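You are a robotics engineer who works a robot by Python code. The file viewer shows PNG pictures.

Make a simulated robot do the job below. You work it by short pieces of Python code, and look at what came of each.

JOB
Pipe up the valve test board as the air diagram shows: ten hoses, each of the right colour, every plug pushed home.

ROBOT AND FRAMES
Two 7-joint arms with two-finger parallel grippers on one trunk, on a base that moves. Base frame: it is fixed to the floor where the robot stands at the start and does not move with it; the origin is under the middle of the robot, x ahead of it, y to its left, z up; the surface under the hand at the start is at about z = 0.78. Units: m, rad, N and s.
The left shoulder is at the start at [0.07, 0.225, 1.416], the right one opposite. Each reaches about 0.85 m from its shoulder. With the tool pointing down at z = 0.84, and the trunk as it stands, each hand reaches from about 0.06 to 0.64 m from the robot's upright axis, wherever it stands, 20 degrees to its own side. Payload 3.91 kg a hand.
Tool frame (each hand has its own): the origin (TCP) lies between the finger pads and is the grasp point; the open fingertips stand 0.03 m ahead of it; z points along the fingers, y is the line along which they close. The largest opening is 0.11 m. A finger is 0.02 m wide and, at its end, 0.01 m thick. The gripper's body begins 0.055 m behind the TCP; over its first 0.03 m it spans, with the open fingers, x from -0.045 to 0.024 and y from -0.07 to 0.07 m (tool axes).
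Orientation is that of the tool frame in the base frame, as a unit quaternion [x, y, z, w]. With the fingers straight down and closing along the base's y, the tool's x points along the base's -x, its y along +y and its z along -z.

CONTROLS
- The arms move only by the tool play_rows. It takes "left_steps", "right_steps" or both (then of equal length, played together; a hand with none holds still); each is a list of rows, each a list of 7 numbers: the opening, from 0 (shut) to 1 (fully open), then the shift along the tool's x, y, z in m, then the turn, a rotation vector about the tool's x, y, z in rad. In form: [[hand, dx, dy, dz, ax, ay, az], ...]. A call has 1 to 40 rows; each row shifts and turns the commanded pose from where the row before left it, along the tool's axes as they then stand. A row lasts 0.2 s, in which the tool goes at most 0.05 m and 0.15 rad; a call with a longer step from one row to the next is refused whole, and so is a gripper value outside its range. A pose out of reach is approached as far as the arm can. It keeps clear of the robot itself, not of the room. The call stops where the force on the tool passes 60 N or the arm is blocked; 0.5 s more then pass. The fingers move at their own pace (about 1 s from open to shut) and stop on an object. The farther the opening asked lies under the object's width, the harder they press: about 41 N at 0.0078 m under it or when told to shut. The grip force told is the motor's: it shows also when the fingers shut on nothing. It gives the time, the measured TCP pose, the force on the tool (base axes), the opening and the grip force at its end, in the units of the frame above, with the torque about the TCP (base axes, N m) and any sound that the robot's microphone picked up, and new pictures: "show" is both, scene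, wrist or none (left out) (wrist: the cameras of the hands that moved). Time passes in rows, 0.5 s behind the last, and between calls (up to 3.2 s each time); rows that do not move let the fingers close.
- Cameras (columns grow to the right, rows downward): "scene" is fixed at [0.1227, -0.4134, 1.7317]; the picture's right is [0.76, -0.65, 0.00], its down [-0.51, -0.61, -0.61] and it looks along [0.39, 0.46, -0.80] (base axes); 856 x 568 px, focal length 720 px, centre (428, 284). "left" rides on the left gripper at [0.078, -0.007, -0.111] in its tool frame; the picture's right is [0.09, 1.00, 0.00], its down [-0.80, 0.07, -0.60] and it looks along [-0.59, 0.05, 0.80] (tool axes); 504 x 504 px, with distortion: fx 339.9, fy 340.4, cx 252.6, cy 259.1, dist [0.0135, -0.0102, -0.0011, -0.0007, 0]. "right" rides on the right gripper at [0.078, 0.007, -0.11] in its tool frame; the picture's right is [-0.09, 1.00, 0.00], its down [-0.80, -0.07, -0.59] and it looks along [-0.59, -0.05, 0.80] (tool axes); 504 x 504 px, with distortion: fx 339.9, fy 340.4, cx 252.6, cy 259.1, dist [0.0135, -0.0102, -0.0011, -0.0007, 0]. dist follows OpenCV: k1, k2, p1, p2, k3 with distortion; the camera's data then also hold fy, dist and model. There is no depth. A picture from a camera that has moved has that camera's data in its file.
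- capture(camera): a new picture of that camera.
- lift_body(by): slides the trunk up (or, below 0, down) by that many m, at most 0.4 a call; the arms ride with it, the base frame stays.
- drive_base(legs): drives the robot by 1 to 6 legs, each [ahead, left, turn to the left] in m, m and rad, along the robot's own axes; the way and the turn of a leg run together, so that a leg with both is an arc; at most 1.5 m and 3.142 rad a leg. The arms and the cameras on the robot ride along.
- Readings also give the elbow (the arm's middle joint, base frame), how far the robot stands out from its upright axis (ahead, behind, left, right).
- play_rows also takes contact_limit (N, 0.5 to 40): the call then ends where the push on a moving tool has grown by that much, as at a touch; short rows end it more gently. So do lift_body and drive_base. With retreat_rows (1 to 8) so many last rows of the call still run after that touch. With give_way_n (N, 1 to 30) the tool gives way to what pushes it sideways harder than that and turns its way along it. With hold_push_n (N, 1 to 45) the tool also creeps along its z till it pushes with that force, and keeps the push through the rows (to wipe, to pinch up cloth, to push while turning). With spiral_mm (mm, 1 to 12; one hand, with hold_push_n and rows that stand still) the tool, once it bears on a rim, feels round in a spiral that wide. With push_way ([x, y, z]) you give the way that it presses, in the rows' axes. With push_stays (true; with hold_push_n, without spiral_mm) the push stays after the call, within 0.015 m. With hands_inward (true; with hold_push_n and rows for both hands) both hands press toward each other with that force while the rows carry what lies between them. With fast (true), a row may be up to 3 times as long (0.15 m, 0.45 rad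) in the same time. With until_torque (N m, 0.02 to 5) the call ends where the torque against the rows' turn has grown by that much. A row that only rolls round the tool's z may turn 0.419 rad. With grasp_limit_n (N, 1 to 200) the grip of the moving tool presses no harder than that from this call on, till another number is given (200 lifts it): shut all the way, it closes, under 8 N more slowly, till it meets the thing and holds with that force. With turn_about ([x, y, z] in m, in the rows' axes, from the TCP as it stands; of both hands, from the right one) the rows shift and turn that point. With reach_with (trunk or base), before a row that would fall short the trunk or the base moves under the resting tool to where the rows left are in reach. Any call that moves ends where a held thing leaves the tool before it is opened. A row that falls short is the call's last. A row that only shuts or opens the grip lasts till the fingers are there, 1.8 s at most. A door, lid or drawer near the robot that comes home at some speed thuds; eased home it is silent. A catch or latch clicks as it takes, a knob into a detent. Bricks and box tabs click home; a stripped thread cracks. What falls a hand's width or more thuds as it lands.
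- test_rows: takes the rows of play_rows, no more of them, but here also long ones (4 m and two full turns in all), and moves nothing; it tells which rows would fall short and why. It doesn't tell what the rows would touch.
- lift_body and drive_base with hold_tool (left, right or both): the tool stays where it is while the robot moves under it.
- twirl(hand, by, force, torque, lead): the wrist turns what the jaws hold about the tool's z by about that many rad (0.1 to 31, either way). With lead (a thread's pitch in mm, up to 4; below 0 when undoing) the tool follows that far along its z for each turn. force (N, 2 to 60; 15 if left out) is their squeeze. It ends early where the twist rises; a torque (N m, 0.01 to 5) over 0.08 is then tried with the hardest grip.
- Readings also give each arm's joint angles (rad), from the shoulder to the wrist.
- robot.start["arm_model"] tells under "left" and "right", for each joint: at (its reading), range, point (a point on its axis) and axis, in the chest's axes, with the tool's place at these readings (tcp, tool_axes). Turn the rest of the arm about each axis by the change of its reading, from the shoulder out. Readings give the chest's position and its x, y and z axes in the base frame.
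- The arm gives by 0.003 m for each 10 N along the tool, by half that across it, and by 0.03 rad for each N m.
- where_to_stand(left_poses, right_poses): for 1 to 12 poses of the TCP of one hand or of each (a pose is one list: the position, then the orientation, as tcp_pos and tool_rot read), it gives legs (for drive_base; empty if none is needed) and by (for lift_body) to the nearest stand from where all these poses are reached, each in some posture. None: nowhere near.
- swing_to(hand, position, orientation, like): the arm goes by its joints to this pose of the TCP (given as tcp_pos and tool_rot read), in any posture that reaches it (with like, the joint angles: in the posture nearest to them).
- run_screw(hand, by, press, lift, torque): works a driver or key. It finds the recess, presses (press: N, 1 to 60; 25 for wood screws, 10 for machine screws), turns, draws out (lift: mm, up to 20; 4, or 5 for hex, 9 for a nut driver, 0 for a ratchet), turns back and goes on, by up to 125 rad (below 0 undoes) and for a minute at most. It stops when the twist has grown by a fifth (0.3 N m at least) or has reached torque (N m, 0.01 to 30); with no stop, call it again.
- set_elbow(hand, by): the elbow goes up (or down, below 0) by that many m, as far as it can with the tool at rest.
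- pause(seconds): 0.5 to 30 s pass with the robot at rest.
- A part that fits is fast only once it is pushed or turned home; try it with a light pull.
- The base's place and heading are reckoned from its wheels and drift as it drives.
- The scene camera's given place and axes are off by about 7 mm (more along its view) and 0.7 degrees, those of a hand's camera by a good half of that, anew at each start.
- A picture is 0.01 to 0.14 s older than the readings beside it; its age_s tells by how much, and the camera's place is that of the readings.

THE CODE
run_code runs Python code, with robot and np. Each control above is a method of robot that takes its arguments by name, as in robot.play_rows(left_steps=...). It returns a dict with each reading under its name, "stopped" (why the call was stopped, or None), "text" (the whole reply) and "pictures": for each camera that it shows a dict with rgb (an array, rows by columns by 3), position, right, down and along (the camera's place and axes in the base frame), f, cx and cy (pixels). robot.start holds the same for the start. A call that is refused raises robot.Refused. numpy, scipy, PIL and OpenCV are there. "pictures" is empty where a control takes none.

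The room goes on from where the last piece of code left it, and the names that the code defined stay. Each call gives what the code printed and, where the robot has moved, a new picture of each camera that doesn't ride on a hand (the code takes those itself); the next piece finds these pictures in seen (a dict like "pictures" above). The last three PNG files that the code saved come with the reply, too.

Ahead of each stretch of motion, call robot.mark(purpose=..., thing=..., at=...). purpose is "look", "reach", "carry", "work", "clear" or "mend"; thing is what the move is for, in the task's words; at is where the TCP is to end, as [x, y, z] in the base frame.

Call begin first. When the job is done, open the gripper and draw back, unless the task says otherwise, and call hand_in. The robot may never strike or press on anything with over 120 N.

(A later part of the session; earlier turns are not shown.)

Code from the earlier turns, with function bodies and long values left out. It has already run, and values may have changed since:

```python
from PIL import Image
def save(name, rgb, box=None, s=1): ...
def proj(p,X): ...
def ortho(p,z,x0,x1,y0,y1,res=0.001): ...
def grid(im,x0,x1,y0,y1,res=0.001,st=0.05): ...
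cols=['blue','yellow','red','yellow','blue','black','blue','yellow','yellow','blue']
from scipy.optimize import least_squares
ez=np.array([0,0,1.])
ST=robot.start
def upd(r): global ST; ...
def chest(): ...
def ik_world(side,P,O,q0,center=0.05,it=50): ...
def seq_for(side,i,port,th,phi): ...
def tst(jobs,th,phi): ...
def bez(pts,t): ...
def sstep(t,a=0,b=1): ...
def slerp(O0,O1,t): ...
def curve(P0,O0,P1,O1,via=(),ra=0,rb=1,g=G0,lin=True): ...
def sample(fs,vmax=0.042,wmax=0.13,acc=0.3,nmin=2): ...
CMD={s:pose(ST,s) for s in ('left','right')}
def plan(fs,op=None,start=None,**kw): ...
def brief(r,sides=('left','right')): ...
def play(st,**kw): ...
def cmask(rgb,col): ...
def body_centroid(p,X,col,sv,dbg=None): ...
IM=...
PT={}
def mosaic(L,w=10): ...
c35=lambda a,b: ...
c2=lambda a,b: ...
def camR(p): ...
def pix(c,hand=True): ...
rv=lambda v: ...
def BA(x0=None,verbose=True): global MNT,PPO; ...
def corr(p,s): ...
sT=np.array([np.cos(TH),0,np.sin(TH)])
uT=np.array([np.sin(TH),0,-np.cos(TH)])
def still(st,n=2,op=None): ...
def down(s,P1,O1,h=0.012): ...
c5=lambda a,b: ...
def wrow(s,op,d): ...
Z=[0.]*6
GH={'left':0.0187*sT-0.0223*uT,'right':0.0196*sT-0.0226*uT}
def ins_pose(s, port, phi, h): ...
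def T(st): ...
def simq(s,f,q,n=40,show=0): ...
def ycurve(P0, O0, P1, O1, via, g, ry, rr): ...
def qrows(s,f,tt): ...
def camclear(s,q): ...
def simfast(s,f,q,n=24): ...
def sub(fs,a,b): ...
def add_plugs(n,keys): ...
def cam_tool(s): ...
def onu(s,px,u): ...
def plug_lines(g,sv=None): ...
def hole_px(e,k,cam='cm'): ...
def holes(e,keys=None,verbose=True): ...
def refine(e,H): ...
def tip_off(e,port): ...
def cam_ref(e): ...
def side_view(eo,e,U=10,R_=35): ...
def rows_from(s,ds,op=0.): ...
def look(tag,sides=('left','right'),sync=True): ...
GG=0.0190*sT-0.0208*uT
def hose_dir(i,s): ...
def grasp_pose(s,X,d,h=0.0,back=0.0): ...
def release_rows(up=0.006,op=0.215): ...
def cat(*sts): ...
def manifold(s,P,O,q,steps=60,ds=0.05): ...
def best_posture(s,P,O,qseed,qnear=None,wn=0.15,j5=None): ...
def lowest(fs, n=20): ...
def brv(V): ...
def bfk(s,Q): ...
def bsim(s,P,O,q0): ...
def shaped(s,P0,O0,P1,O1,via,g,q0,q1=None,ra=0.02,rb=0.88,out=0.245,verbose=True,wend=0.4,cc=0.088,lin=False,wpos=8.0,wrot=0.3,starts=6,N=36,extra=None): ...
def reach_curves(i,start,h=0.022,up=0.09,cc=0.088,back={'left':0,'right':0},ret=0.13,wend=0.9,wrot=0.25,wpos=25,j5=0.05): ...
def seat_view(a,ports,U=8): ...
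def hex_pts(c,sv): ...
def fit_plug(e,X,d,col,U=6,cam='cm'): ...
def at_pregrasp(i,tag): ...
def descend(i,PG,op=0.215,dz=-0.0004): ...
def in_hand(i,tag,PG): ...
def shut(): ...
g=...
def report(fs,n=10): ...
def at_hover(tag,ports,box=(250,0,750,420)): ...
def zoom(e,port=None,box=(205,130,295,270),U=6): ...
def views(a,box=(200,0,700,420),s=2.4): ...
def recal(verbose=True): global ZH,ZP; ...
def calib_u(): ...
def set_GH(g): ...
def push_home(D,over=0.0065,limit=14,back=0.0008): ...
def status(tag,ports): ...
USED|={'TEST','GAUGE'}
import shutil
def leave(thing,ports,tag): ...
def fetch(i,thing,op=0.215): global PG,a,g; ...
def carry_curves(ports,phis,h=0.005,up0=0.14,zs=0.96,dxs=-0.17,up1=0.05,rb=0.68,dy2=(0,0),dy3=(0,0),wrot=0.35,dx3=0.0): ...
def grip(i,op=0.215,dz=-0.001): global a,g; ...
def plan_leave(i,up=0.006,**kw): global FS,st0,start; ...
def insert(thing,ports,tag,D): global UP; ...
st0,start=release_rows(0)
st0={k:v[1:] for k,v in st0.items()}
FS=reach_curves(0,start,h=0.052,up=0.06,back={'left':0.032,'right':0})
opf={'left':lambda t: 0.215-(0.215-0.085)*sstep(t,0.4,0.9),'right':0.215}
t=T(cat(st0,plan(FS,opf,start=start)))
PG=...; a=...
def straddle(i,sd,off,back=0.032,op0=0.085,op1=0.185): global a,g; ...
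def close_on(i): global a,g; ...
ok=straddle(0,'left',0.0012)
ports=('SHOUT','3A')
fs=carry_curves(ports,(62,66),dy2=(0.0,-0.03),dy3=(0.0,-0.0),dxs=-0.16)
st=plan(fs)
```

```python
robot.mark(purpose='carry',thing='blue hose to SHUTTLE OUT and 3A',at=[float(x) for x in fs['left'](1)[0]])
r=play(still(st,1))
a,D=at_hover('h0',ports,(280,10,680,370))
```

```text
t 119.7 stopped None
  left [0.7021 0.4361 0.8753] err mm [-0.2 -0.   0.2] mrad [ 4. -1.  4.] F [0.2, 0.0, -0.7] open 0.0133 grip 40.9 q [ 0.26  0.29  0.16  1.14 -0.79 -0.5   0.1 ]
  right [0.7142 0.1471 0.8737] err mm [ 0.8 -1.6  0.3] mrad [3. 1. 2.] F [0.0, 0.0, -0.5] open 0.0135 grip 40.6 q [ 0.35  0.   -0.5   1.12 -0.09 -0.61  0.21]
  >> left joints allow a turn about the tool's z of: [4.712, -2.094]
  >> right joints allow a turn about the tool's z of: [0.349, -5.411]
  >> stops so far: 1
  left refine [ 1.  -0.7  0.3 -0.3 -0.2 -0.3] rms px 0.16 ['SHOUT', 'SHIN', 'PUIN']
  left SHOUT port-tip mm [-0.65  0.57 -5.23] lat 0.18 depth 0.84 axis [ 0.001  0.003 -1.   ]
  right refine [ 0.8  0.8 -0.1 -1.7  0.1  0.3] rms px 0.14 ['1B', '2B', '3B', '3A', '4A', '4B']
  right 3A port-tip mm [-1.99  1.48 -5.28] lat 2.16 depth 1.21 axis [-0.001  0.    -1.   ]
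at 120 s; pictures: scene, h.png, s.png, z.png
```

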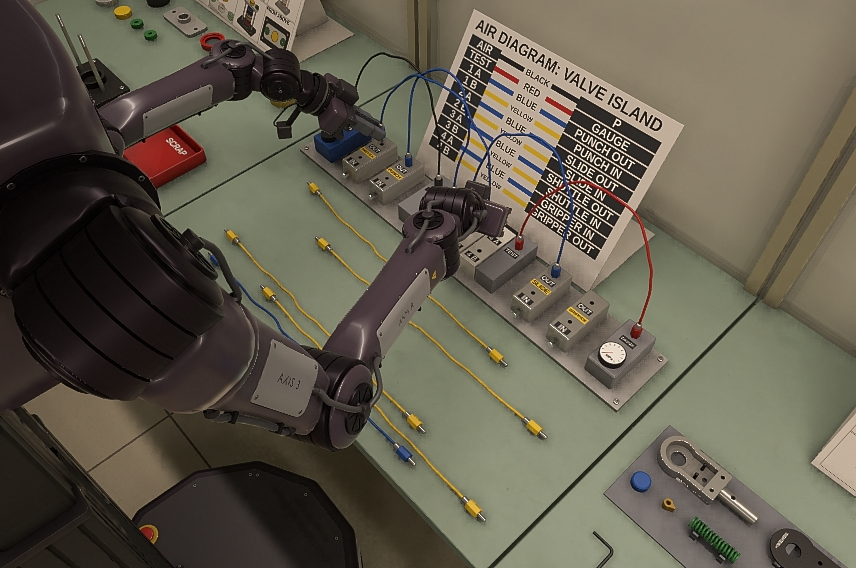

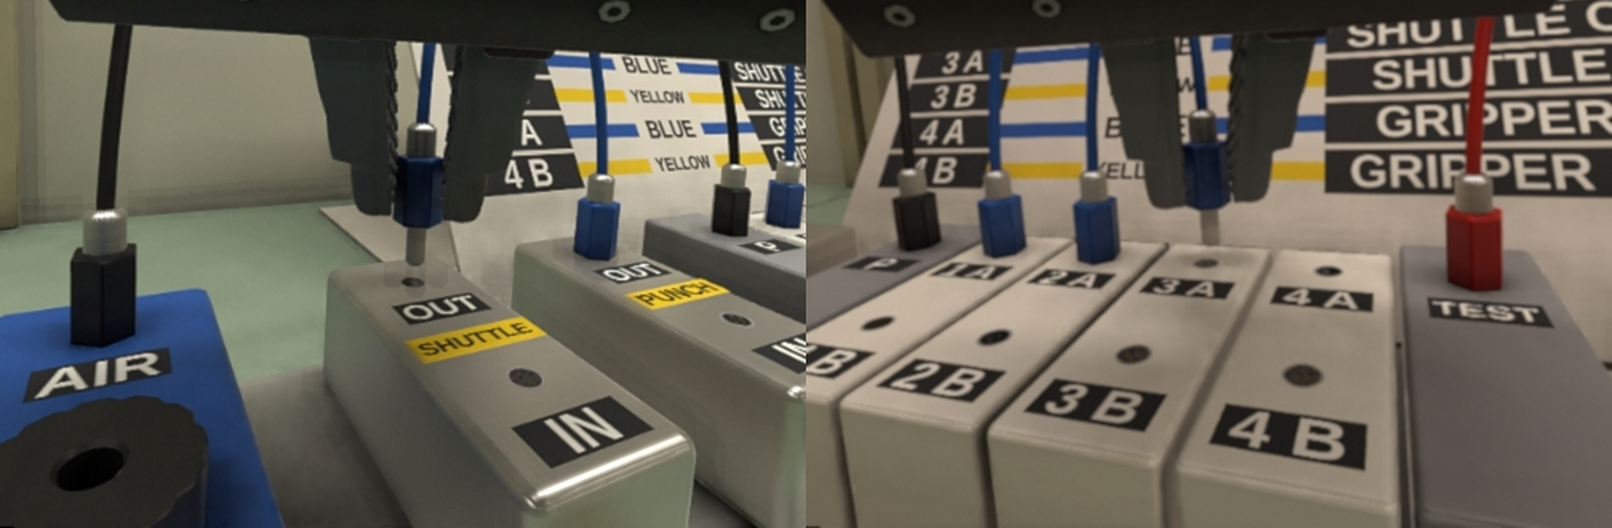

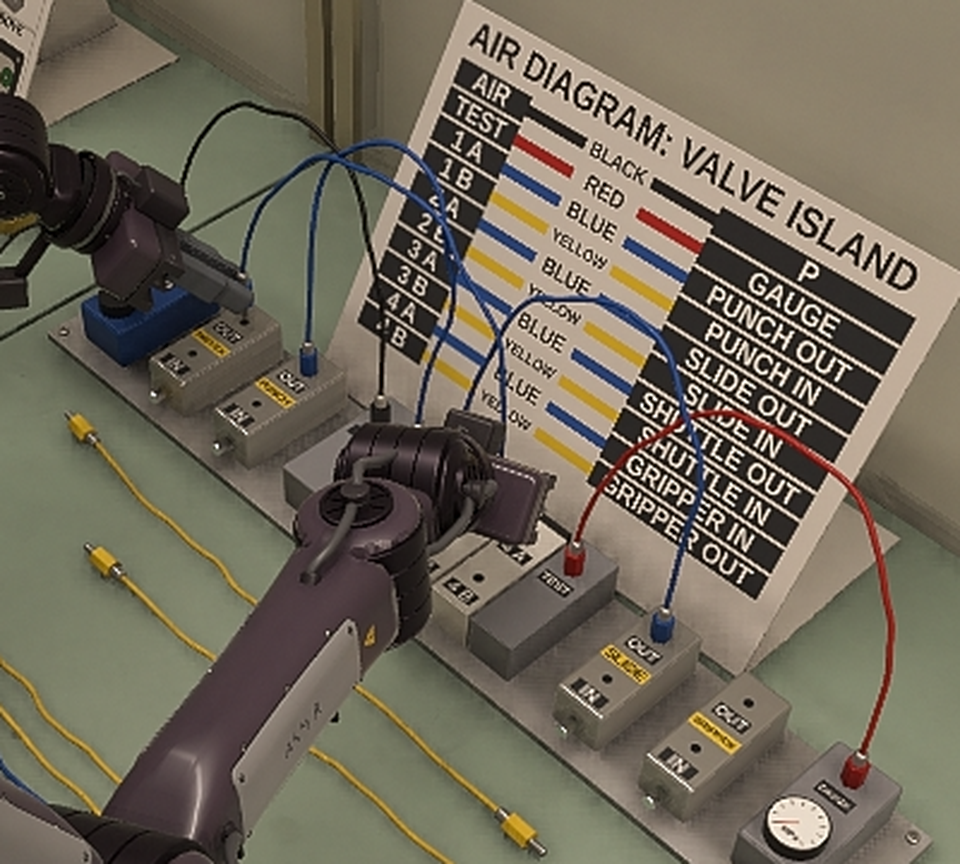

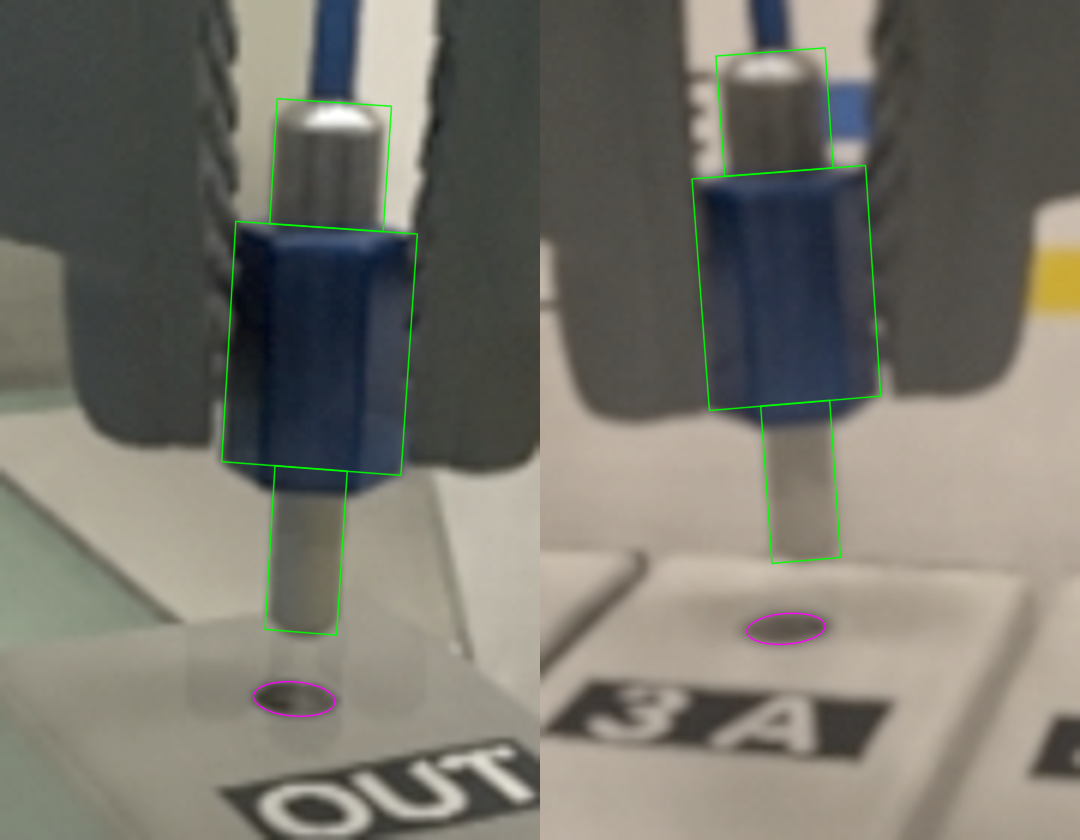

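```python
GH['left'][1]-=0.0003
D['left']=tip_off(a['left'],ports[0])
ok=insert('blue hose plugs into SHUTTLE OUT and 3A',ports,'i0',D)
for i in(8,9,7):
  for dz in(0.0,0.05,0.085):
    o=[]
    for s in('left','right'):
        P1,O1=grasp_pose(s,PT[s[0].upper()+str(i)],hose_dir(i,s),0.022); P1=P1-dz*ez
        try:
            q=best_posture(s,P1,O1,[0.3,0.4,-0.9,1.0,0,-1.7,-0.8],j5=0.05); o.append('%s cam %.3f'%(q.round(2),camclear(s,q)))
        except Exception as e: o.append('none')
    print(i,dz,o)
print(ST['trunk travel left (down, up)'])
```

```text
left SHOUT port-tip mm [-0.51  0.83 -5.23] lat 0.48 depth 0.84 axis [ 0.001  0.003 -1.   ]
t 122.4 stopped None
  left [0.7009 0.4372 0.8559] err mm [ 0.3 -0.1  5.5] mrad [ -2. -15.   1.] F [0.2, -0.1, 9.0] open 0.0133 grip 41.3 q [ 0.28  0.29  0.14  1.05 -0.75 -0.44  0.04]
  right [0.7115 0.1477 0.8546] err mm [-0.4  0.2  5.6] mrad [  5. -12.  -6.] F [-1.2, -1.6, 10.2] open 0.0135 grip 41.0 q [ 0.36 -0.02 -0.52  1.04 -0.06 -0.53  0.2 ]
  >> left_mean force: [-1.53, -0.17, 9.6]
  >> right_mean force: [0.17, -2.26, 9.24]
  >> left joints allow a turn about the tool's z of: [4.887, -2.269]
  >> right joints allow a turn about the tool's z of: [0.349, -5.411]
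  >> heard: snap, snap
  >> stops so far: 1
  left refine [ 0.  -0.8  0.4 -0.2  0.1  0.9] rms px 0.08 ['SHIN', 'PUIN']
  left SHOUT port-tip mm [ 0.52 -0.11 13.3 ] lat 0.26 depth -0.51 axis [ 0.016  0.002 -1.   ]
  right refine [ 0.9  0.9 -0.2 -0.4 -0.   0.1] rms px 0.23 ['1B', '2B', '3B', '4A', '4B']
  right 3A port-tip mm [ 0.09  0.   13.42] lat -0.04 depth -0.08 axis [ 0.013  0.005 -1.   ]
home
8 0.0 ['none', '[ 0.08  0.76 -1.    1.74  0.22 -1.76 -0.86] cam 0.090']
8 0.05 ['[ 0.3   0.27 -1.37  1.32  0.45 -1.89 -0.8 ] cam 0.075', '[ 0.1   0.68 -1.04  1.56  0.17 -1.65 -0.79] cam 0.093']
8 0.085 ['[ 0.27  0.19 -1.35  1.15  0.46 -1.78 -0.81] cam 0.083', '[ 0.12  0.62 -1.07  1.41  0.14 -1.57 -0.74] cam 0.095']
9 0.0 ['[ 0.15  0.69 -1.21  1.77  0.33 -1.9  -0.76] cam 0.074', '[ 0.29  0.54 -1.36  1.67  0.37 -1.96 -0.79] cam 0.071']
9 0.05 ['[ 0.15  0.6  -1.24  1.57  0.4  -1.78 -0.79] cam 0.083', '[ 0.26  0.46 -1.36  1.48  0.4  -1.83 -0.8 ] cam 0.080']
9 0.085 ['[ 0.13  0.53 -1.21  1.43  0.34 -1.69 -0.74] cam 0.087', '[ 0.24  0.39 -1.34  1.33  0.36 -1.73 -0.77] cam 0.086']
7 0.0 ['[ 0.15  0.68 -1.07  1.69  0.3  -1.84 -0.88] cam 0.086', '[ 0.34  0.4  -1.3   1.52  0.34 -1.96 -0.83] cam 0.075']
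7 0.05 ['[ 0.15  0.59 -1.08  1.5   0.27 -1.72 -0.83] cam 0.091', '[ 0.32  0.32 -1.32  1.32  0.4  -1.83 -0.86] cam 0.085']
7 0.085 ['[ 0.16  0.52 -1.08  1.36  0.19 -1.63 -0.76] cam 0.092', '[ 0.3   0.25 -1.28  1.17  0.31 -1.72 -0.79] cam 0.088']
[-0.846, 0.094]
at 122 s; pictures: scene, z.png
```

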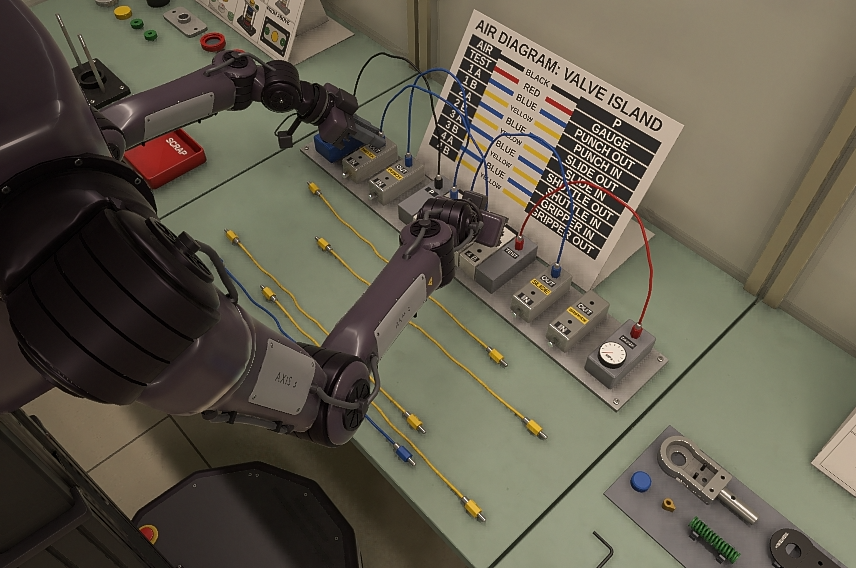

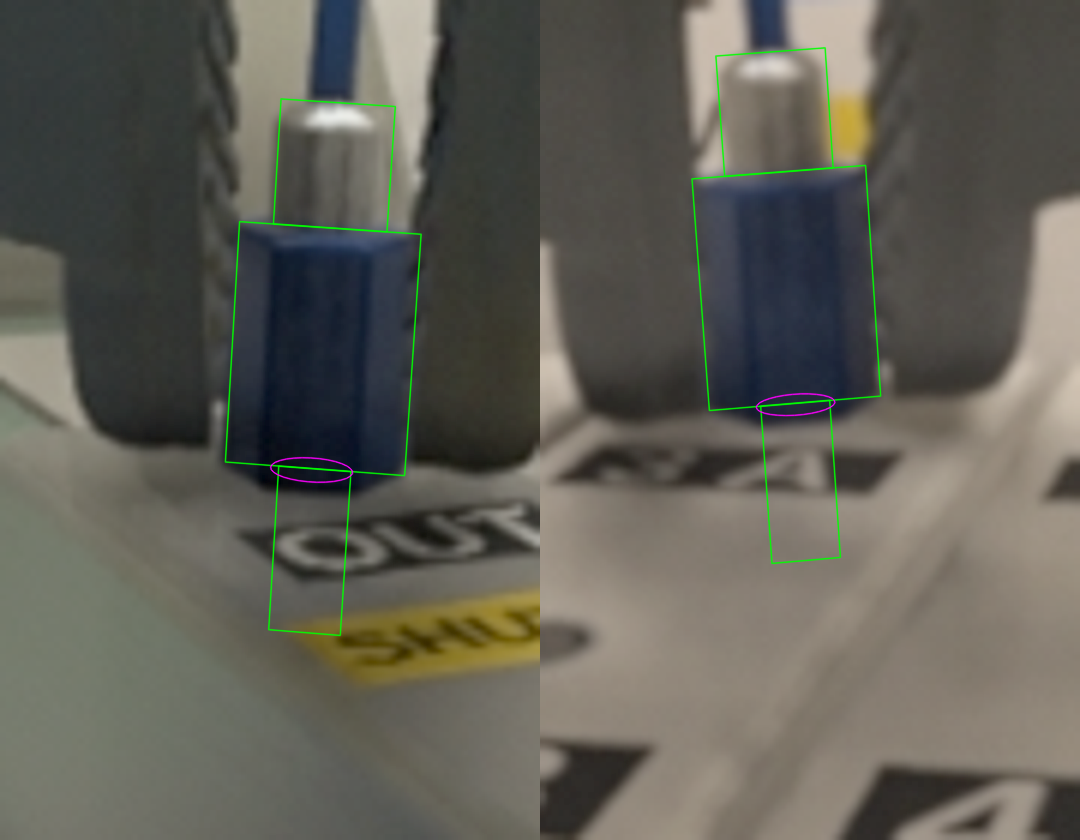

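```python
print(chest()[0])
def bp(s,P1,O1,dz,seed,**kw):
    try:
        q=best_posture(s,P1-dz*ez,O1,seed,**kw); return 'el%.2f j2 %.2f cam%.3f'%(q[3],q[1],camclear(s,q))
    except Exception as e: return 'none'
for (pa,pb,fa,fb) in(('PUIN','1B',58,55),('4A','GRIN',76,60),('4B','GROUT',60,40),('2B','SLIN',74,60),('SHIN','3B',60,76)):
    for dz in(0.03,0.055,0.085):
        print(pa,pb,dz,bp('left',*ins_pose('left',pa,fa,-0.02),dz,[0.5,0.3,-0.5,1.0,-0.4,-0.6,0.3]),'|',bp('right',*ins_pose('right',pb,fb,-0.02),dz,[0.5,0.3,-0.5,1.0,-0.4,-0.6,0.3]))
for i in(8,9,7,3,1):
    for dz in(0.03,0.055,0.07,0.085):
        print(i,dz,*[bp(s,*grasp_pose(s,PT[s[0].upper()+str(i)],hose_dir(i,s),0.0),dz,[0.3,0.4,-0.9,1.0,0,-1.7,-0.8],j5=0.05) for s in('left','right')],sep=' | ')
```

```text
[0.08   0.1463 1.3503]
PUIN 1B 0.03 el1.15 j2 0.13 cam0.149 | el0.92 j2 0.14 cam0.165
PUIN 1B 0.055 el1.04 j2 0.14 cam0.153 | el0.78 j2 0.07 cam0.167
PUIN 1B 0.085 el0.87 j2 0.13 cam0.157 | el0.54 j2 -0.05 cam0.169
4A GRIN 0.03 el0.77 j2 0.08 cam0.165 | el1.06 j2 0.13 cam0.149
4A GRIN 0.055 el0.59 j2 -0.01 cam0.167 | el0.94 j2 0.13 cam0.153
4A GRIN 0.085 none | el0.75 j2 0.12 cam0.158
4B GROUT 0.03 el1.06 j2 0.19 cam0.156 | el0.35 j2 0.37 cam0.184
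4B GROUT 0.055 el0.93 j2 0.20 cam0.162 | none
4B GROUT 0.085 el0.75 j2 0.13 cam0.168 | none
2B SLIN 0.03 el1.20 j2 0.29 cam0.177 | el1.14 j2 0.15 cam0.151
2B SLIN 0.055 el1.09 j2 0.19 cam0.153 | el1.03 j2 0.15 cam0.156
2B SLIN 0.085 el0.93 j2 0.19 cam0.159 | el0.87 j2 0.15 cam0.161
SHIN 3B 0.03 el1.06 j2 0.11 cam0.145 | el1.08 j2 0.19 cam0.173
SHIN 3B 0.055 el0.94 j2 0.12 cam0.149 | el0.95 j2 0.19 cam0.163
SHIN 3B 0.085 el0.77 j2 0.10 cam0.152 | el0.77 j2 0.10 cam0.165
8 | 0.03 | el1.31 j2 0.26 cam0.075 | el1.55 j2 0.68 cam0.093
8 | 0.055 | el1.19 j2 0.21 cam0.081 | el1.45 j2 0.63 cam0.094
8 | 0.07 | el1.12 j2 0.18 cam0.084 | el1.38 j2 0.60 cam0.095
8 | 0.085 | el1.05 j2 0.15 cam0.086 | el1.31 j2 0.57 cam0.095
9 | 0.03 | el1.56 j2 0.60 cam0.083 | el1.47 j2 0.45 cam0.080
9 | 0.055 | el1.46 j2 0.55 cam0.087 | el1.36 j2 0.40 cam0.086
9 | 0.07 | el1.40 j2 0.51 cam0.088 | el1.29 j2 0.37 cam0.087
9 | 0.085 | el1.33 j2 0.48 cam0.090 | el1.22 j2 0.34 cam0.089
7 | 0.03 | el1.49 j2 0.59 cam0.091 | el1.31 j2 0.32 cam0.085
7 | 0.055 | el1.39 j2 0.54 cam0.091 | el1.20 j2 0.27 cam0.089
7 | 0.07 | el1.32 j2 0.51 cam0.093 | el1.13 j2 0.24 cam0.089
7 | 0.085 | el1.25 j2 0.48 cam0.094 | el1.05 j2 0.20 cam0.091
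3 | 0.03 | el0.95 j2 0.12 cam0.092 | el1.09 j2 0.38 cam0.103
3 | 0.055 | el0.80 j2 0.06 cam0.093 | el0.96 j2 0.32 cam0.107
3 | 0.07 | el0.69 j2 0.01 cam0.095 | el0.87 j2 0.28 cam0.109
3 | 0.085 | el0.56 j2 -0.04 cam0.095 | el0.77 j2 0.24 cam0.111
1 | 0.03 | el0.86 j2 0.27 cam0.107 | el0.57 j2 -0.05 cam0.098
1 | 0.055 | el0.70 j2 0.20 cam0.111 | el0.12 j2 -0.25 cam0.110
1 | 0.07 | el0.56 j2 0.14 cam0.113 | none
1 | 0.085 | el0.37 j2 0.06 cam0.117 | none
at 122 s; pictures: none, as the robot has not moved
```

```python
def leave_simple(thing,ports,tag,dist=0.038):
    st0,start=release_rows(UP)
    if UP==0: st0={k:v[1:] for k,v in st0.items()}
    f={s:curve(*start[s],start[s][0]-dist*start[s][1][:,2],start[s][1]) for s in start}
    robot.mark(purpose='clear',thing=thing,at=[float(x) for x in f['left'](1)[0]])
    r=play(cat(st0,plan(f,{'left':0.215,'right':0.215},start=start,vmax=0.025,acc=0.4)))
    a=look(tag,sync=False); seat_view(a,ports,6); shutil.move('z.png','seat.png'); Image.open('seat.png').save('seat.png'); return r['stopped'] is None
if leave_simple('blue hose in SHUTTLE OUT and 3A',ports,'r0'):
    robot.mark(purpose='reach',thing='yellow hose for 1B and PUNCH IN, both plugs',at=[float(x) for x in grasp_pose('left',PT['L8'],hose_dir(8,'left'))[0]])
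    r=upd(robot.lift_body(by=0.07)); print(r['stopped'],r['chest position']); a=look('up')
    fs={}
    for s in('left','right'):
        P0,O0=CMD[s]; P1,O1=grasp_pose(s,PT[s[0].upper()+'8'],hose_dir(8,s),0.018); a0=P0+O0@GG; a1=P1+O1@GG
        q1=best_posture(s,P1,O1,[0.3,0.4,-0.9,1.0,0,-1.7,-0.8],j5=0.5 if s=='left' else 0.1)
        fs[s]=shaped(s,P0,O0,P1,O1,[a0+np.array([-0.1,0,0]),a1+0.04*ez+[0.03,0,0]],GG,np.array(ST[s+'_joint angles']),q1,ra=0.02,rb=1.0,wend=0.9,wrot=0.25,wpos=25,starts=10)
    report(fs); lowest(fs); st=plan(fs,{'left':0.195,'right':0.215}); print(len(st['left_steps']),T(st))
```

```text
t 124.7 stopped None
  left [0.677  0.4499 0.8818] err mm [ 1.  -0.2 -0.1] mrad [-5.  1.  2.] F [0.2, 0.2, 0.0] open 0.0234 grip 0.1 q [ 0.18  0.3   0.22  1.24 -0.86 -0.51  0.13]
  right [0.6844 0.1385 0.8803] err mm [-2.2  2.4 -0.2] mrad [ 4.  1. -6.] F [1.1, -0.7, -0.5] open 0.0232 grip 0.0 q [ 0.25  0.05 -0.51  1.29 -0.08 -0.66  0.22]
  >> left joints allow a turn about the tool's z of: [4.712, -2.094]
  >> right joints allow a turn about the tool's z of: [0.524, -5.411]
  >> stops so far: 1
  left refine [-0.1  0.2  0.3 -0.   0.1 -0.9] rms px 0.1 ['SHIN', 'PUIN']
  right refine [ 1.3 -0.3 -0.  -1.8 -0.3  0.4] rms px 0.11 ['1B', '2B', '3B', '4A', '4B']
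None [0.0832, 0.1477, 1.421]
left cost 1.86 w [ 0.24 -0.13 -0.    0.14 -0.12 -0.28 -0.21 -0.2  -0.05  0.03 -0.01 -0.02  0.03 -0.01 -0.03] 
   min j2 0.21 margin 0.18 cam 0.082 err 0.0004 end [ 0.29  0.21 -1.38  1.2   0.53 -1.82 -0.85] want [ 0.31  0.2  -1.44  1.17  0.7  -1.83 -0.99]
right cost 0.56 w [-0.11 -0.17  0.02 -0.01 -0.07  0.02 -0.   -0.19 -0.    0.01  0.   -0.01  0.01  0.   -0.01] 
   min j2 0.05 margin 0.41 cam 0.087 err 0.0001 end [ 0.11  0.64 -1.04  1.47  0.   -1.59 -0.63] want [ 0.11  0.64 -1.07  1.46  0.18 -1.59 -0.78]
0.0 [0.696 0.439 0.931] [0.705 0.147 0.931] taut 0.293 [-0. -0. -1.] [-0.  0. -1.] wrists 0.434
0.1 [0.664 0.435 0.928] [0.673 0.138 0.929] taut 0.293 [ 0.01  0.07 -1.  ] [ 0.01 -0.04 -1.  ] wrists 0.427
0.2 [0.63  0.424 0.92 ] [0.638 0.113 0.922] taut 0.292 [ 0.03  0.28 -0.96] [ 0.04 -0.2  -0.98] wrists 0.401
0.3 [0.594 0.408 0.908] [0.601 0.076 0.911] taut 0.295 [ 0.07  0.53 -0.84] [ 0.05 -0.39 -0.92] wrists 0.37
0.4 [0.556 0.388 0.894] [0.564 0.032 0.897] taut 0.305 [ 0.14  0.7  -0.7 ] [ 0.03 -0.58 -0.82] wrists 0.346
0.5 [0.519 0.367 0.879] [ 0.526 -0.017  0.882] taut 0.323 [ 0.2   0.79 -0.59] [-0.01 -0.73 -0.68] wrists 0.329
0.6 [0.483 0.346 0.863] [ 0.491 -0.066  0.866] taut 0.344 [ 0.18  0.83 -0.52] [-0.05 -0.86 -0.51] wrists 0.312
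0.7 [0.449 0.327 0.847] [ 0.459 -0.111  0.85 ] taut 0.364 [ 0.1   0.89 -0.45] [-0.06 -0.94 -0.33] wrists 0.282
0.8 [0.42  0.311 0.832] [ 0.431 -0.148  0.834] taut 0.381 [ 0.01  0.96 -0.29] [-0.04 -0.99 -0.16] wrists 0.239
0.9 [0.397 0.301 0.818] [ 0.41  -0.173  0.819] taut 0.394 [-0.03  1.   -0.09] [ 0.   -1.   -0.04] wrists 0.199
1.0 [0.383 0.297 0.805] [ 0.396 -0.182  0.806] taut 0.400 [-0.03  1.   -0.  ] [ 0.03 -1.   -0.  ] wrists 0.182
  left lowest [0.386 0.207 0.837] over board [0.636 0.519 0.972]
  right lowest [ 0.394 -0.094  0.837] over board [0.64  0.068 0.971]
21 every row is in reach
at 126 s; pictures: scene, seat.png
```

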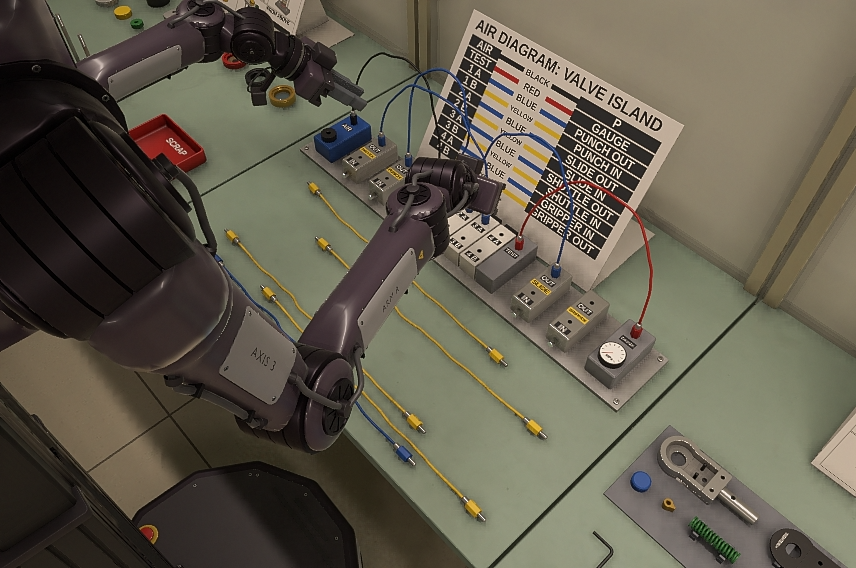

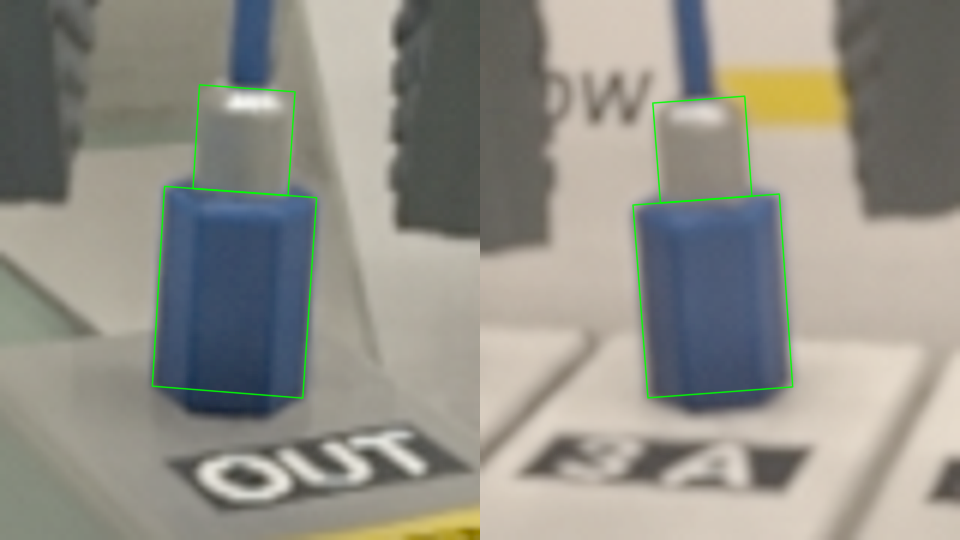

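```python
r=play(still(st,1))
if r['stopped'] is None:
    a,PG=at_pregrasp(8,'p8')
    if all(np.linalg.norm(PG[s][0]-PT[s[0].upper()+'8'])<0.004 for s in PG) and grip(8,op=0.195,dz=-0.0007):
        ports=('PUIN','1B')
        fs=carry_curves(ports,(58,55),dy2=(0.04,-0.14),dy3=(0.02,-0.03),dxs=-0.18,up0=0.13); report(fs); lowest(fs)
        st=plan(fs); print(len(st['left_steps']),T(st))
```

```text
t 131.4 stopped None
  left [0.384  0.2781 0.8255] err mm [-0.1  0.9 -1.8] mrad [ 6. -5.  2.] F [-0.4, -0.9, -0.5] open 0.0215 grip 0.0 q [ 0.29  0.22 -1.4   1.2   0.55 -1.82 -0.86]
  right [ 0.3952 -0.1644  0.828 ] err mm [-0.6 -0.3  0.7] mrad [ 3. -2. -1.] F [0.3, -0.3, 0.4] open 0.0232 grip 0.1 q [ 0.1   0.65 -1.04  1.49  0.01 -1.6  -0.63]
  >> left joints allow a turn about the tool's z of: [3.665, -0.175]
  >> right joints allow a turn about the tool's z of: [4.887, -3.665]
  >> stops so far: 1
  L8 [0.3833 0.2963 0.7885] vs map mm [-0.4  0.2 -0. ] yaw diff deg -0.9
  R8 [ 0.3959 -0.1834  0.7885] vs map mm [-0.4 -0.3  0. ] yaw diff deg 0.3
t 132.9 stopped None
  left [0.382  0.2773 0.8084] err mm [-1.5 -0.  -0.2] mrad [-1.  4. -6.] F [0.0, 0.4, -0.5] open 0.0215 grip 0.0 q [ 0.27  0.19 -1.38  1.13  0.53 -1.76 -0.86]
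  right [ 0.3949 -0.1636  0.808 ] err mm [-0.4  0.8 -0.6] mrad [-6. -3. -0.] F [0.5, -0.5, -0.3] open 0.0217 grip 0.0 q [ 0.13  0.62 -1.08  1.4   0.01 -1.56 -0.61]
  >> left_mean force: [-0.21, -0.28, 0.45]
  >> right_mean force: [-0.35, 0.04, -0.02]
  >> left joints allow a turn about the tool's z of: [3.84, -0.175]
  >> right joints allow a turn about the tool's z of: [5.411, -4.363]
  >> stops so far: 1
  left s 0.0185 y 0.0007 u -0.0204 axis y -0.039 z 0.8089
  right s 0.0200 y -0.0002 u -0.0201 axis y 0.017 z 0.8086
t 133.9 stopped None
  left [0.3823 0.2769 0.8083] err mm [-1.2 -0.4 -0.3] mrad [ 4.  3. -8.] F [-0.2, 0.0, 2.5] open 0.0132 grip 41.6 q [ 0.27  0.19 -1.39  1.13  0.53 -1.77 -0.86]
  right [ 0.3949 -0.1638  0.8081] err mm [-0.4  0.6 -0.5] mrad [ 0. -1. -2.] F [0.2, -0.4, 0.3] open 0.0134 grip 41.3 q [ 0.13  0.62 -1.08  1.4   0.01 -1.56 -0.61]
  >> left_mean force: [0.36, 0.15, 1.65]
  >> right_mean force: [-0.06, -0.24, -0.05]
  >> left joints allow a turn about the tool's z of: [3.84, -0.175]
  >> right joints allow a turn about the tool's z of: [5.411, -4.363]
  >> stops so far: 1
  left s 0.0185 y 0.0002 u -0.0201 axis y -0.024 z 0.8086
  right s 0.0199 y -0.0001 u -0.0201 axis y 0.042 z 0.8086
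left cost 2.47 w [-0.12 -0.18 -0.05  0.04 -0.14 -0.08  0.16 -0.28 -0.02  0.   -0.   -0.    0.   -0.   -0.  ] 
   min j2 0.19 margin 0.23 cam 0.085 err 0.0009 end [ 0.42  0.67 -0.94  1.15 -0.27 -0.06  0.77] want [ 0.17  0.3  -0.11  1.1  -0.6  -0.31  0.11]
right cost 1.38 w [-0.08 -0.1   0.03 -0.04 -0.07  0.13 -0.19 -0.2   0.02  0.    0.   -0.    0.    0.   -0.  ] 
   min j2 -0.03 margin 0.38 cam 0.087 err 0.0003 end [ 0.43 -0.03 -0.8   0.86 -0.1  -0.37  0.34] want [ 0.6   0.08 -1.2   0.86 -0.08 -0.34  0.78]
0.0 [0.383 0.296 0.787] [ 0.396 -0.184  0.787] taut 0.400 [-0.01  1.   -0.  ] [ 0.03 -1.   -0.  ] wrists 0.183
0.1 [0.39  0.297 0.833] [ 0.402 -0.166  0.834] taut 0.385 [-0.    0.95 -0.3 ] [ 0.01 -0.99 -0.13] wrists 0.243
0.2 [0.408 0.307 0.869] [ 0.419 -0.126  0.87 ] taut 0.363 [ 0.08  0.84 -0.54] [ 0.05 -0.93 -0.35] wrists 0.306
0.3 [0.436 0.321 0.895] [ 0.446 -0.074  0.896] taut 0.334 [ 0.17  0.71 -0.68] [ 0.1  -0.8  -0.58] wrists 0.352
0.4 [0.473 0.336 0.911] [ 0.482 -0.015  0.911] taut 0.305 [ 0.21  0.55 -0.81] [ 0.12 -0.61 -0.79] wrists 0.384
0.5 [0.515 0.349 0.918] [0.522 0.044 0.918] taut 0.278 [ 0.16  0.31 -0.94] [ 0.1  -0.34 -0.94] wrists 0.409
0.6 [0.559 0.358 0.916] [0.565 0.1   0.916] taut 0.251 [ 0.05  0.08 -1.  ] [ 0.03 -0.08 -1.  ] wrists 0.419
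0.7 [0.601 0.362 0.907] [0.606 0.148 0.907] taut 0.214 [ 0.  0. -1.] [ 0. -0. -1.] wrists 0.392
0.8 [0.637 0.361 0.893] [0.642 0.186 0.893] taut 0.175 [ 0.  0. -1.] [ 0. -0. -1.] wrists 0.353
0.9 [0.663 0.356 0.875] [0.668 0.214 0.875] taut 0.142 [ 0.  0. -1.] [ 0. -0. -1.] wrists 0.32
1.0 [0.673 0.348 0.855] [0.678 0.231 0.855] taut 0.118 [ 0.  0. -1.] [ 0. -0. -1.] wrists 0.295
  left lowest [0.384 0.207 0.818] over board [0.634 0.432 0.895]
  right lowest [ 0.393 -0.094  0.818] over board [0.643 0.146 0.896]
24 every row is in reach
at 134 s; pictures: scene, h.png, z.png
```

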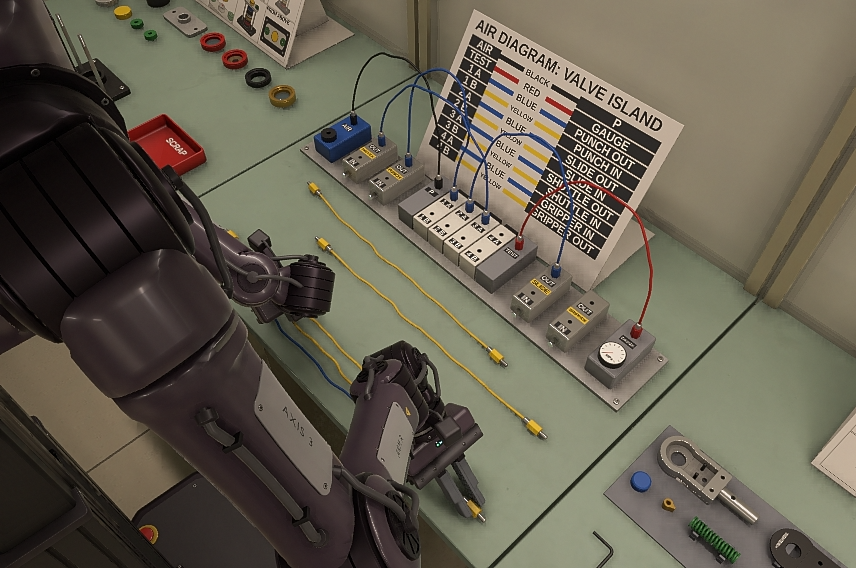

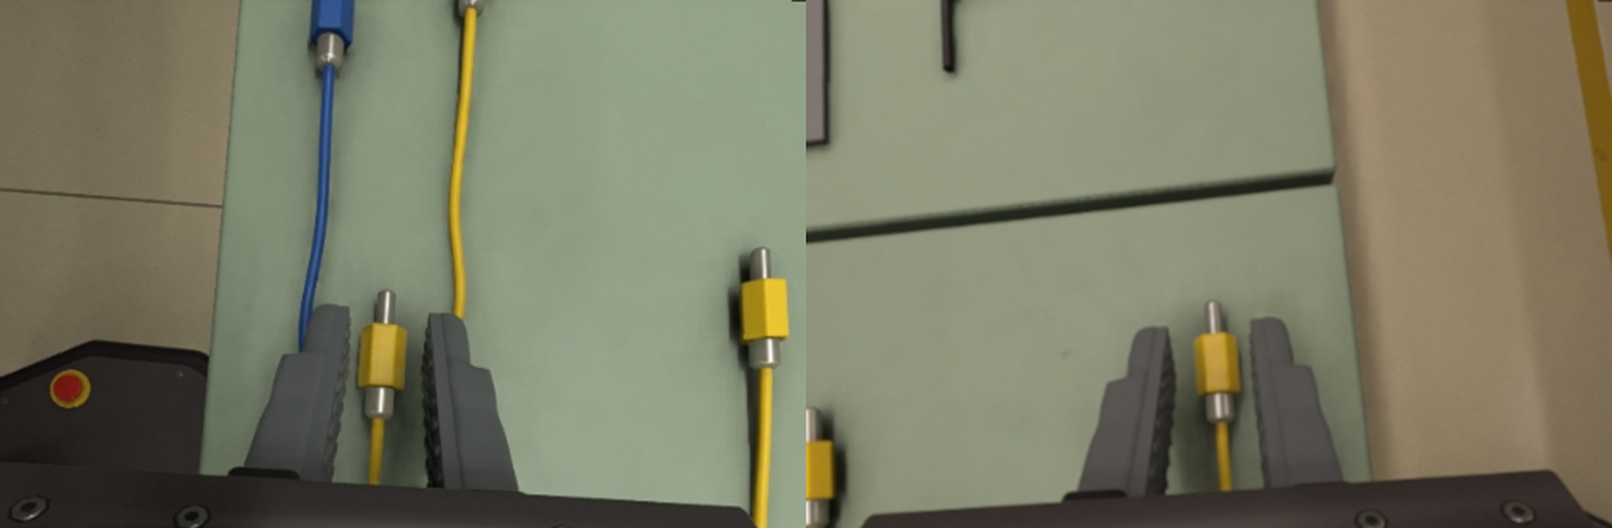

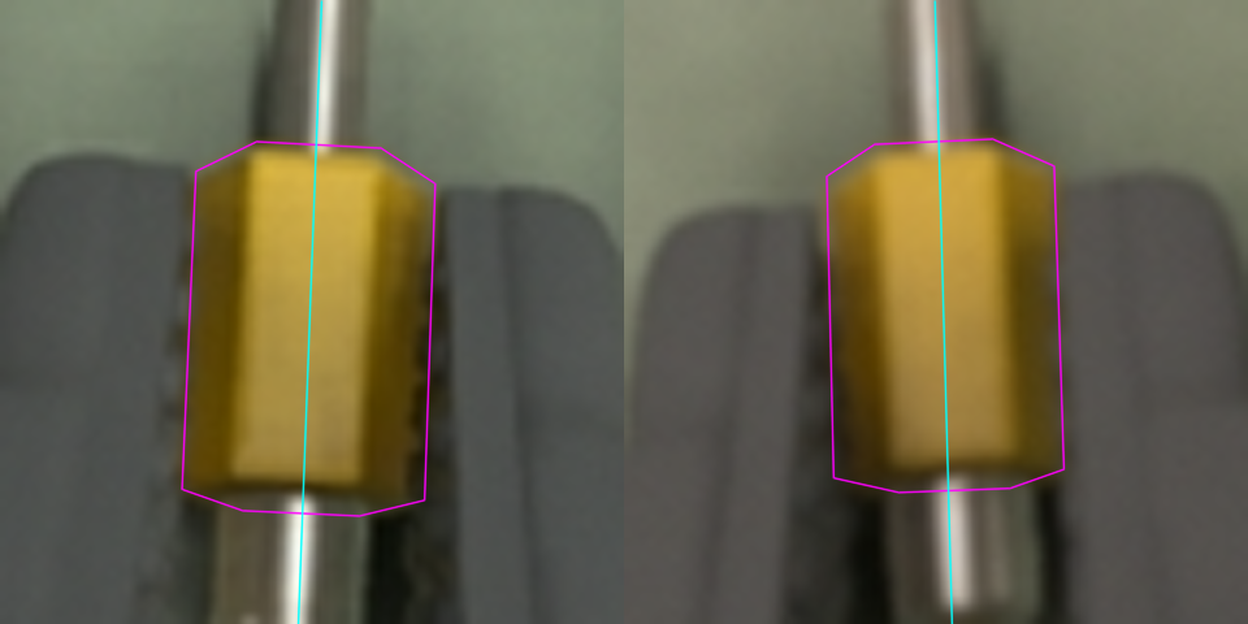

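```python
PCOL={'TEST':'red','GAUGE':'red','PUOUT':'blue','1A':'blue','2A':'blue','SLOUT':'blue','SHOUT':'blue','3A':'blue','4A':'blue','GRIN':'blue','PUIN':'yellow','1B':'yellow','2B':'yellow','SLIN':'yellow','SHIN':'yellow','3B':'yellow','4B':'yellow','GROUT':'yellow'}
def plug_marks(e,keys,cam=None,dbg=None):
    p=cam or e['cm']; out={}
    for k in keys:
        if k not in PCOL: continue
        X=PT[k]+0.0098*ez; v=X-p['position']; c=proj(p,X)[0]; d=np.linalg.norm(v)
        if v@p['along']/d<0.75 or d>0.3 or not(25<c[0]<480 and 25<c[1]<262) or abs(c[0]-250)<75: continue
        # the hex alone: cut the picture off at the ferrule
        cc=body_centroid(p,X,PCOL[k],None,dbg)
        if cc is not None and np.linalg.norm(cc-c)<0.003*p['f']/d: out[k]=cc
    return out
dbg=[]
for n,keys in(('h0r',['1A','2A','TEST']),('h6l',['1A','TEST']),('h6r',['TEST']),('h0l',['PUOUT','1A']),('i0r',['1A','2A','TEST'])):
    e=IM[n]; cam=cam_ref(e); M=plug_marks(e,keys,cam,dbg)
    print(n,{k:(M[k]-proj(cam,PT[k]+0.0098*ez)[0]).round(2) for k in M})
save('a.png',mosaic(dbg,6),None,1.5)
```

```text
h0r {'1A': array([ 0.45, -0.1 ]), 'TEST': array([ 0.1 , -1.84])}
h6l {'1A': array([-0.  , -1.69]), 'TEST': array([-0.14, -0.77])}
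h6r {'TEST': array([-0.06, -0.88])}
h0l {'PUOUT': array([-0.02, -0.79])}
i0r {'1A': array([0.73, 0.22]), 'TEST': array([-0.26, -0.26])}
at 134 s; pictures: a.png
```

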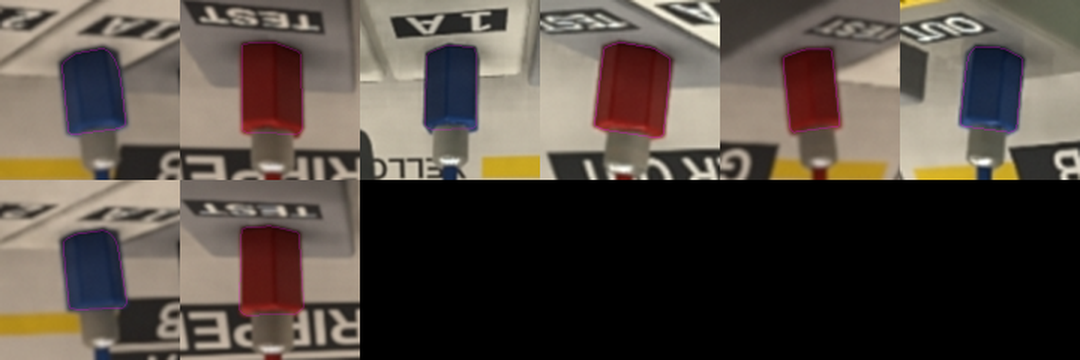

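```python
def refine(e,H,plugs=True):
    s=e['side']; ct=cam_tool(s); Ct=ct['position']; Rt=camR(ct); ks=list(H)
    M=plug_marks(e,[k for k in USED]) if plugs else {}
    X=np.array([PT[k] for k in ks]+[PT[k]+0.0098*ez for k in M]); uv=np.array([H[k] for k in ks]+[M[k]+[0,0.8] for k in M]); sg=np.array([[0.3,0.3]]*len(ks)+[[0.5,1.3]]*len(M))
    bias=np.array([0.0008,0.0004,0]) if s=='right' else np.array([0.0003,0,0])
    def pose_(x): return e['Pm']+x[:3],rv(x[3:])@e['Om']
    def res(x):
        P,O=pose_(x); r=pix((X-(P+O@Ct))@(O@Rt))+PPO-uv
        return np.r_[(r/sg).ravel(),(x[:3]-bias)/0.0006,x[3:]/0.002]
    if not len(X): e['Pr'],e['Or']=e['Pm']+bias,e['Om']; print(' ',s,'no landmarks'); return
    sol=least_squares(res,np.zeros(6),x_scale=1e-3,loss='soft_l1',f_scale=2); e['Pr'],e['Or']=pose_(sol.x)
    print(' ',s,'refine',(sol.x*1e3).round(1),'rms sig',(np.sqrt((sol.fun[:-6]**2).mean())).round(2),ks,list(M))
robot.mark(purpose='carry',thing='yellow hose to PUNCH IN and 1B',at=[float(x) for x in fs['left'](1)[0]])
r=play(still(st,1))
a,D=at_hover('h8',ports,(280,10,680,370))
```

```text
t 140.1 stopped None
  left [0.654  0.3589 0.8749] err mm [-0.1 -1.4  1.5] mrad [-2.  3. -9.] F [0.0, -0.1, 0.1] open 0.0132 grip 41.2 q [ 0.38  0.67 -0.87  1.19 -0.3  -0.09  0.73]
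  right [0.6581 0.2185 0.8733] err mm [-1.9  0.  -1.5] mrad [-4.  1. -1.] F [-0.4, -0.1, -1.0] open 0.0134 grip 41.0 q [ 0.4  -0.01 -0.79  0.9  -0.09 -0.39  0.33]
  >> left joints allow a turn about the tool's z of: [4.712, -3.491]
  >> right joints allow a turn about the tool's z of: [0.524, -5.236]
  >> stops so far: 1
  left refine [ 0.3 -0.6 -0.3  0.5  0.1  1.2] rms sig 0.46 ['SHIN', 'PUIN', '1B', '2B'] ['SHOUT', '1A']
  left PUIN port-tip mm [ 0.01  1.84 -5.75] lat 1.58 depth 0.97 axis [-0.002 -0.002 -1.   ]
  right refine [ 1.7  0.7 -0.5 -0.9 -0.3  0.1] rms sig 0.49 ['PUIN', '1B', '2B', '3B'] ['2A', '3A', 'PUOUT']
  right 1B port-tip mm [-0.98 -0.5  -3.2 ] lat 0.16 depth 1.09 axis [-0.001 -0.005 -1.   ]
at 140 s; pictures: scene, h.png, s.png, z.png
```

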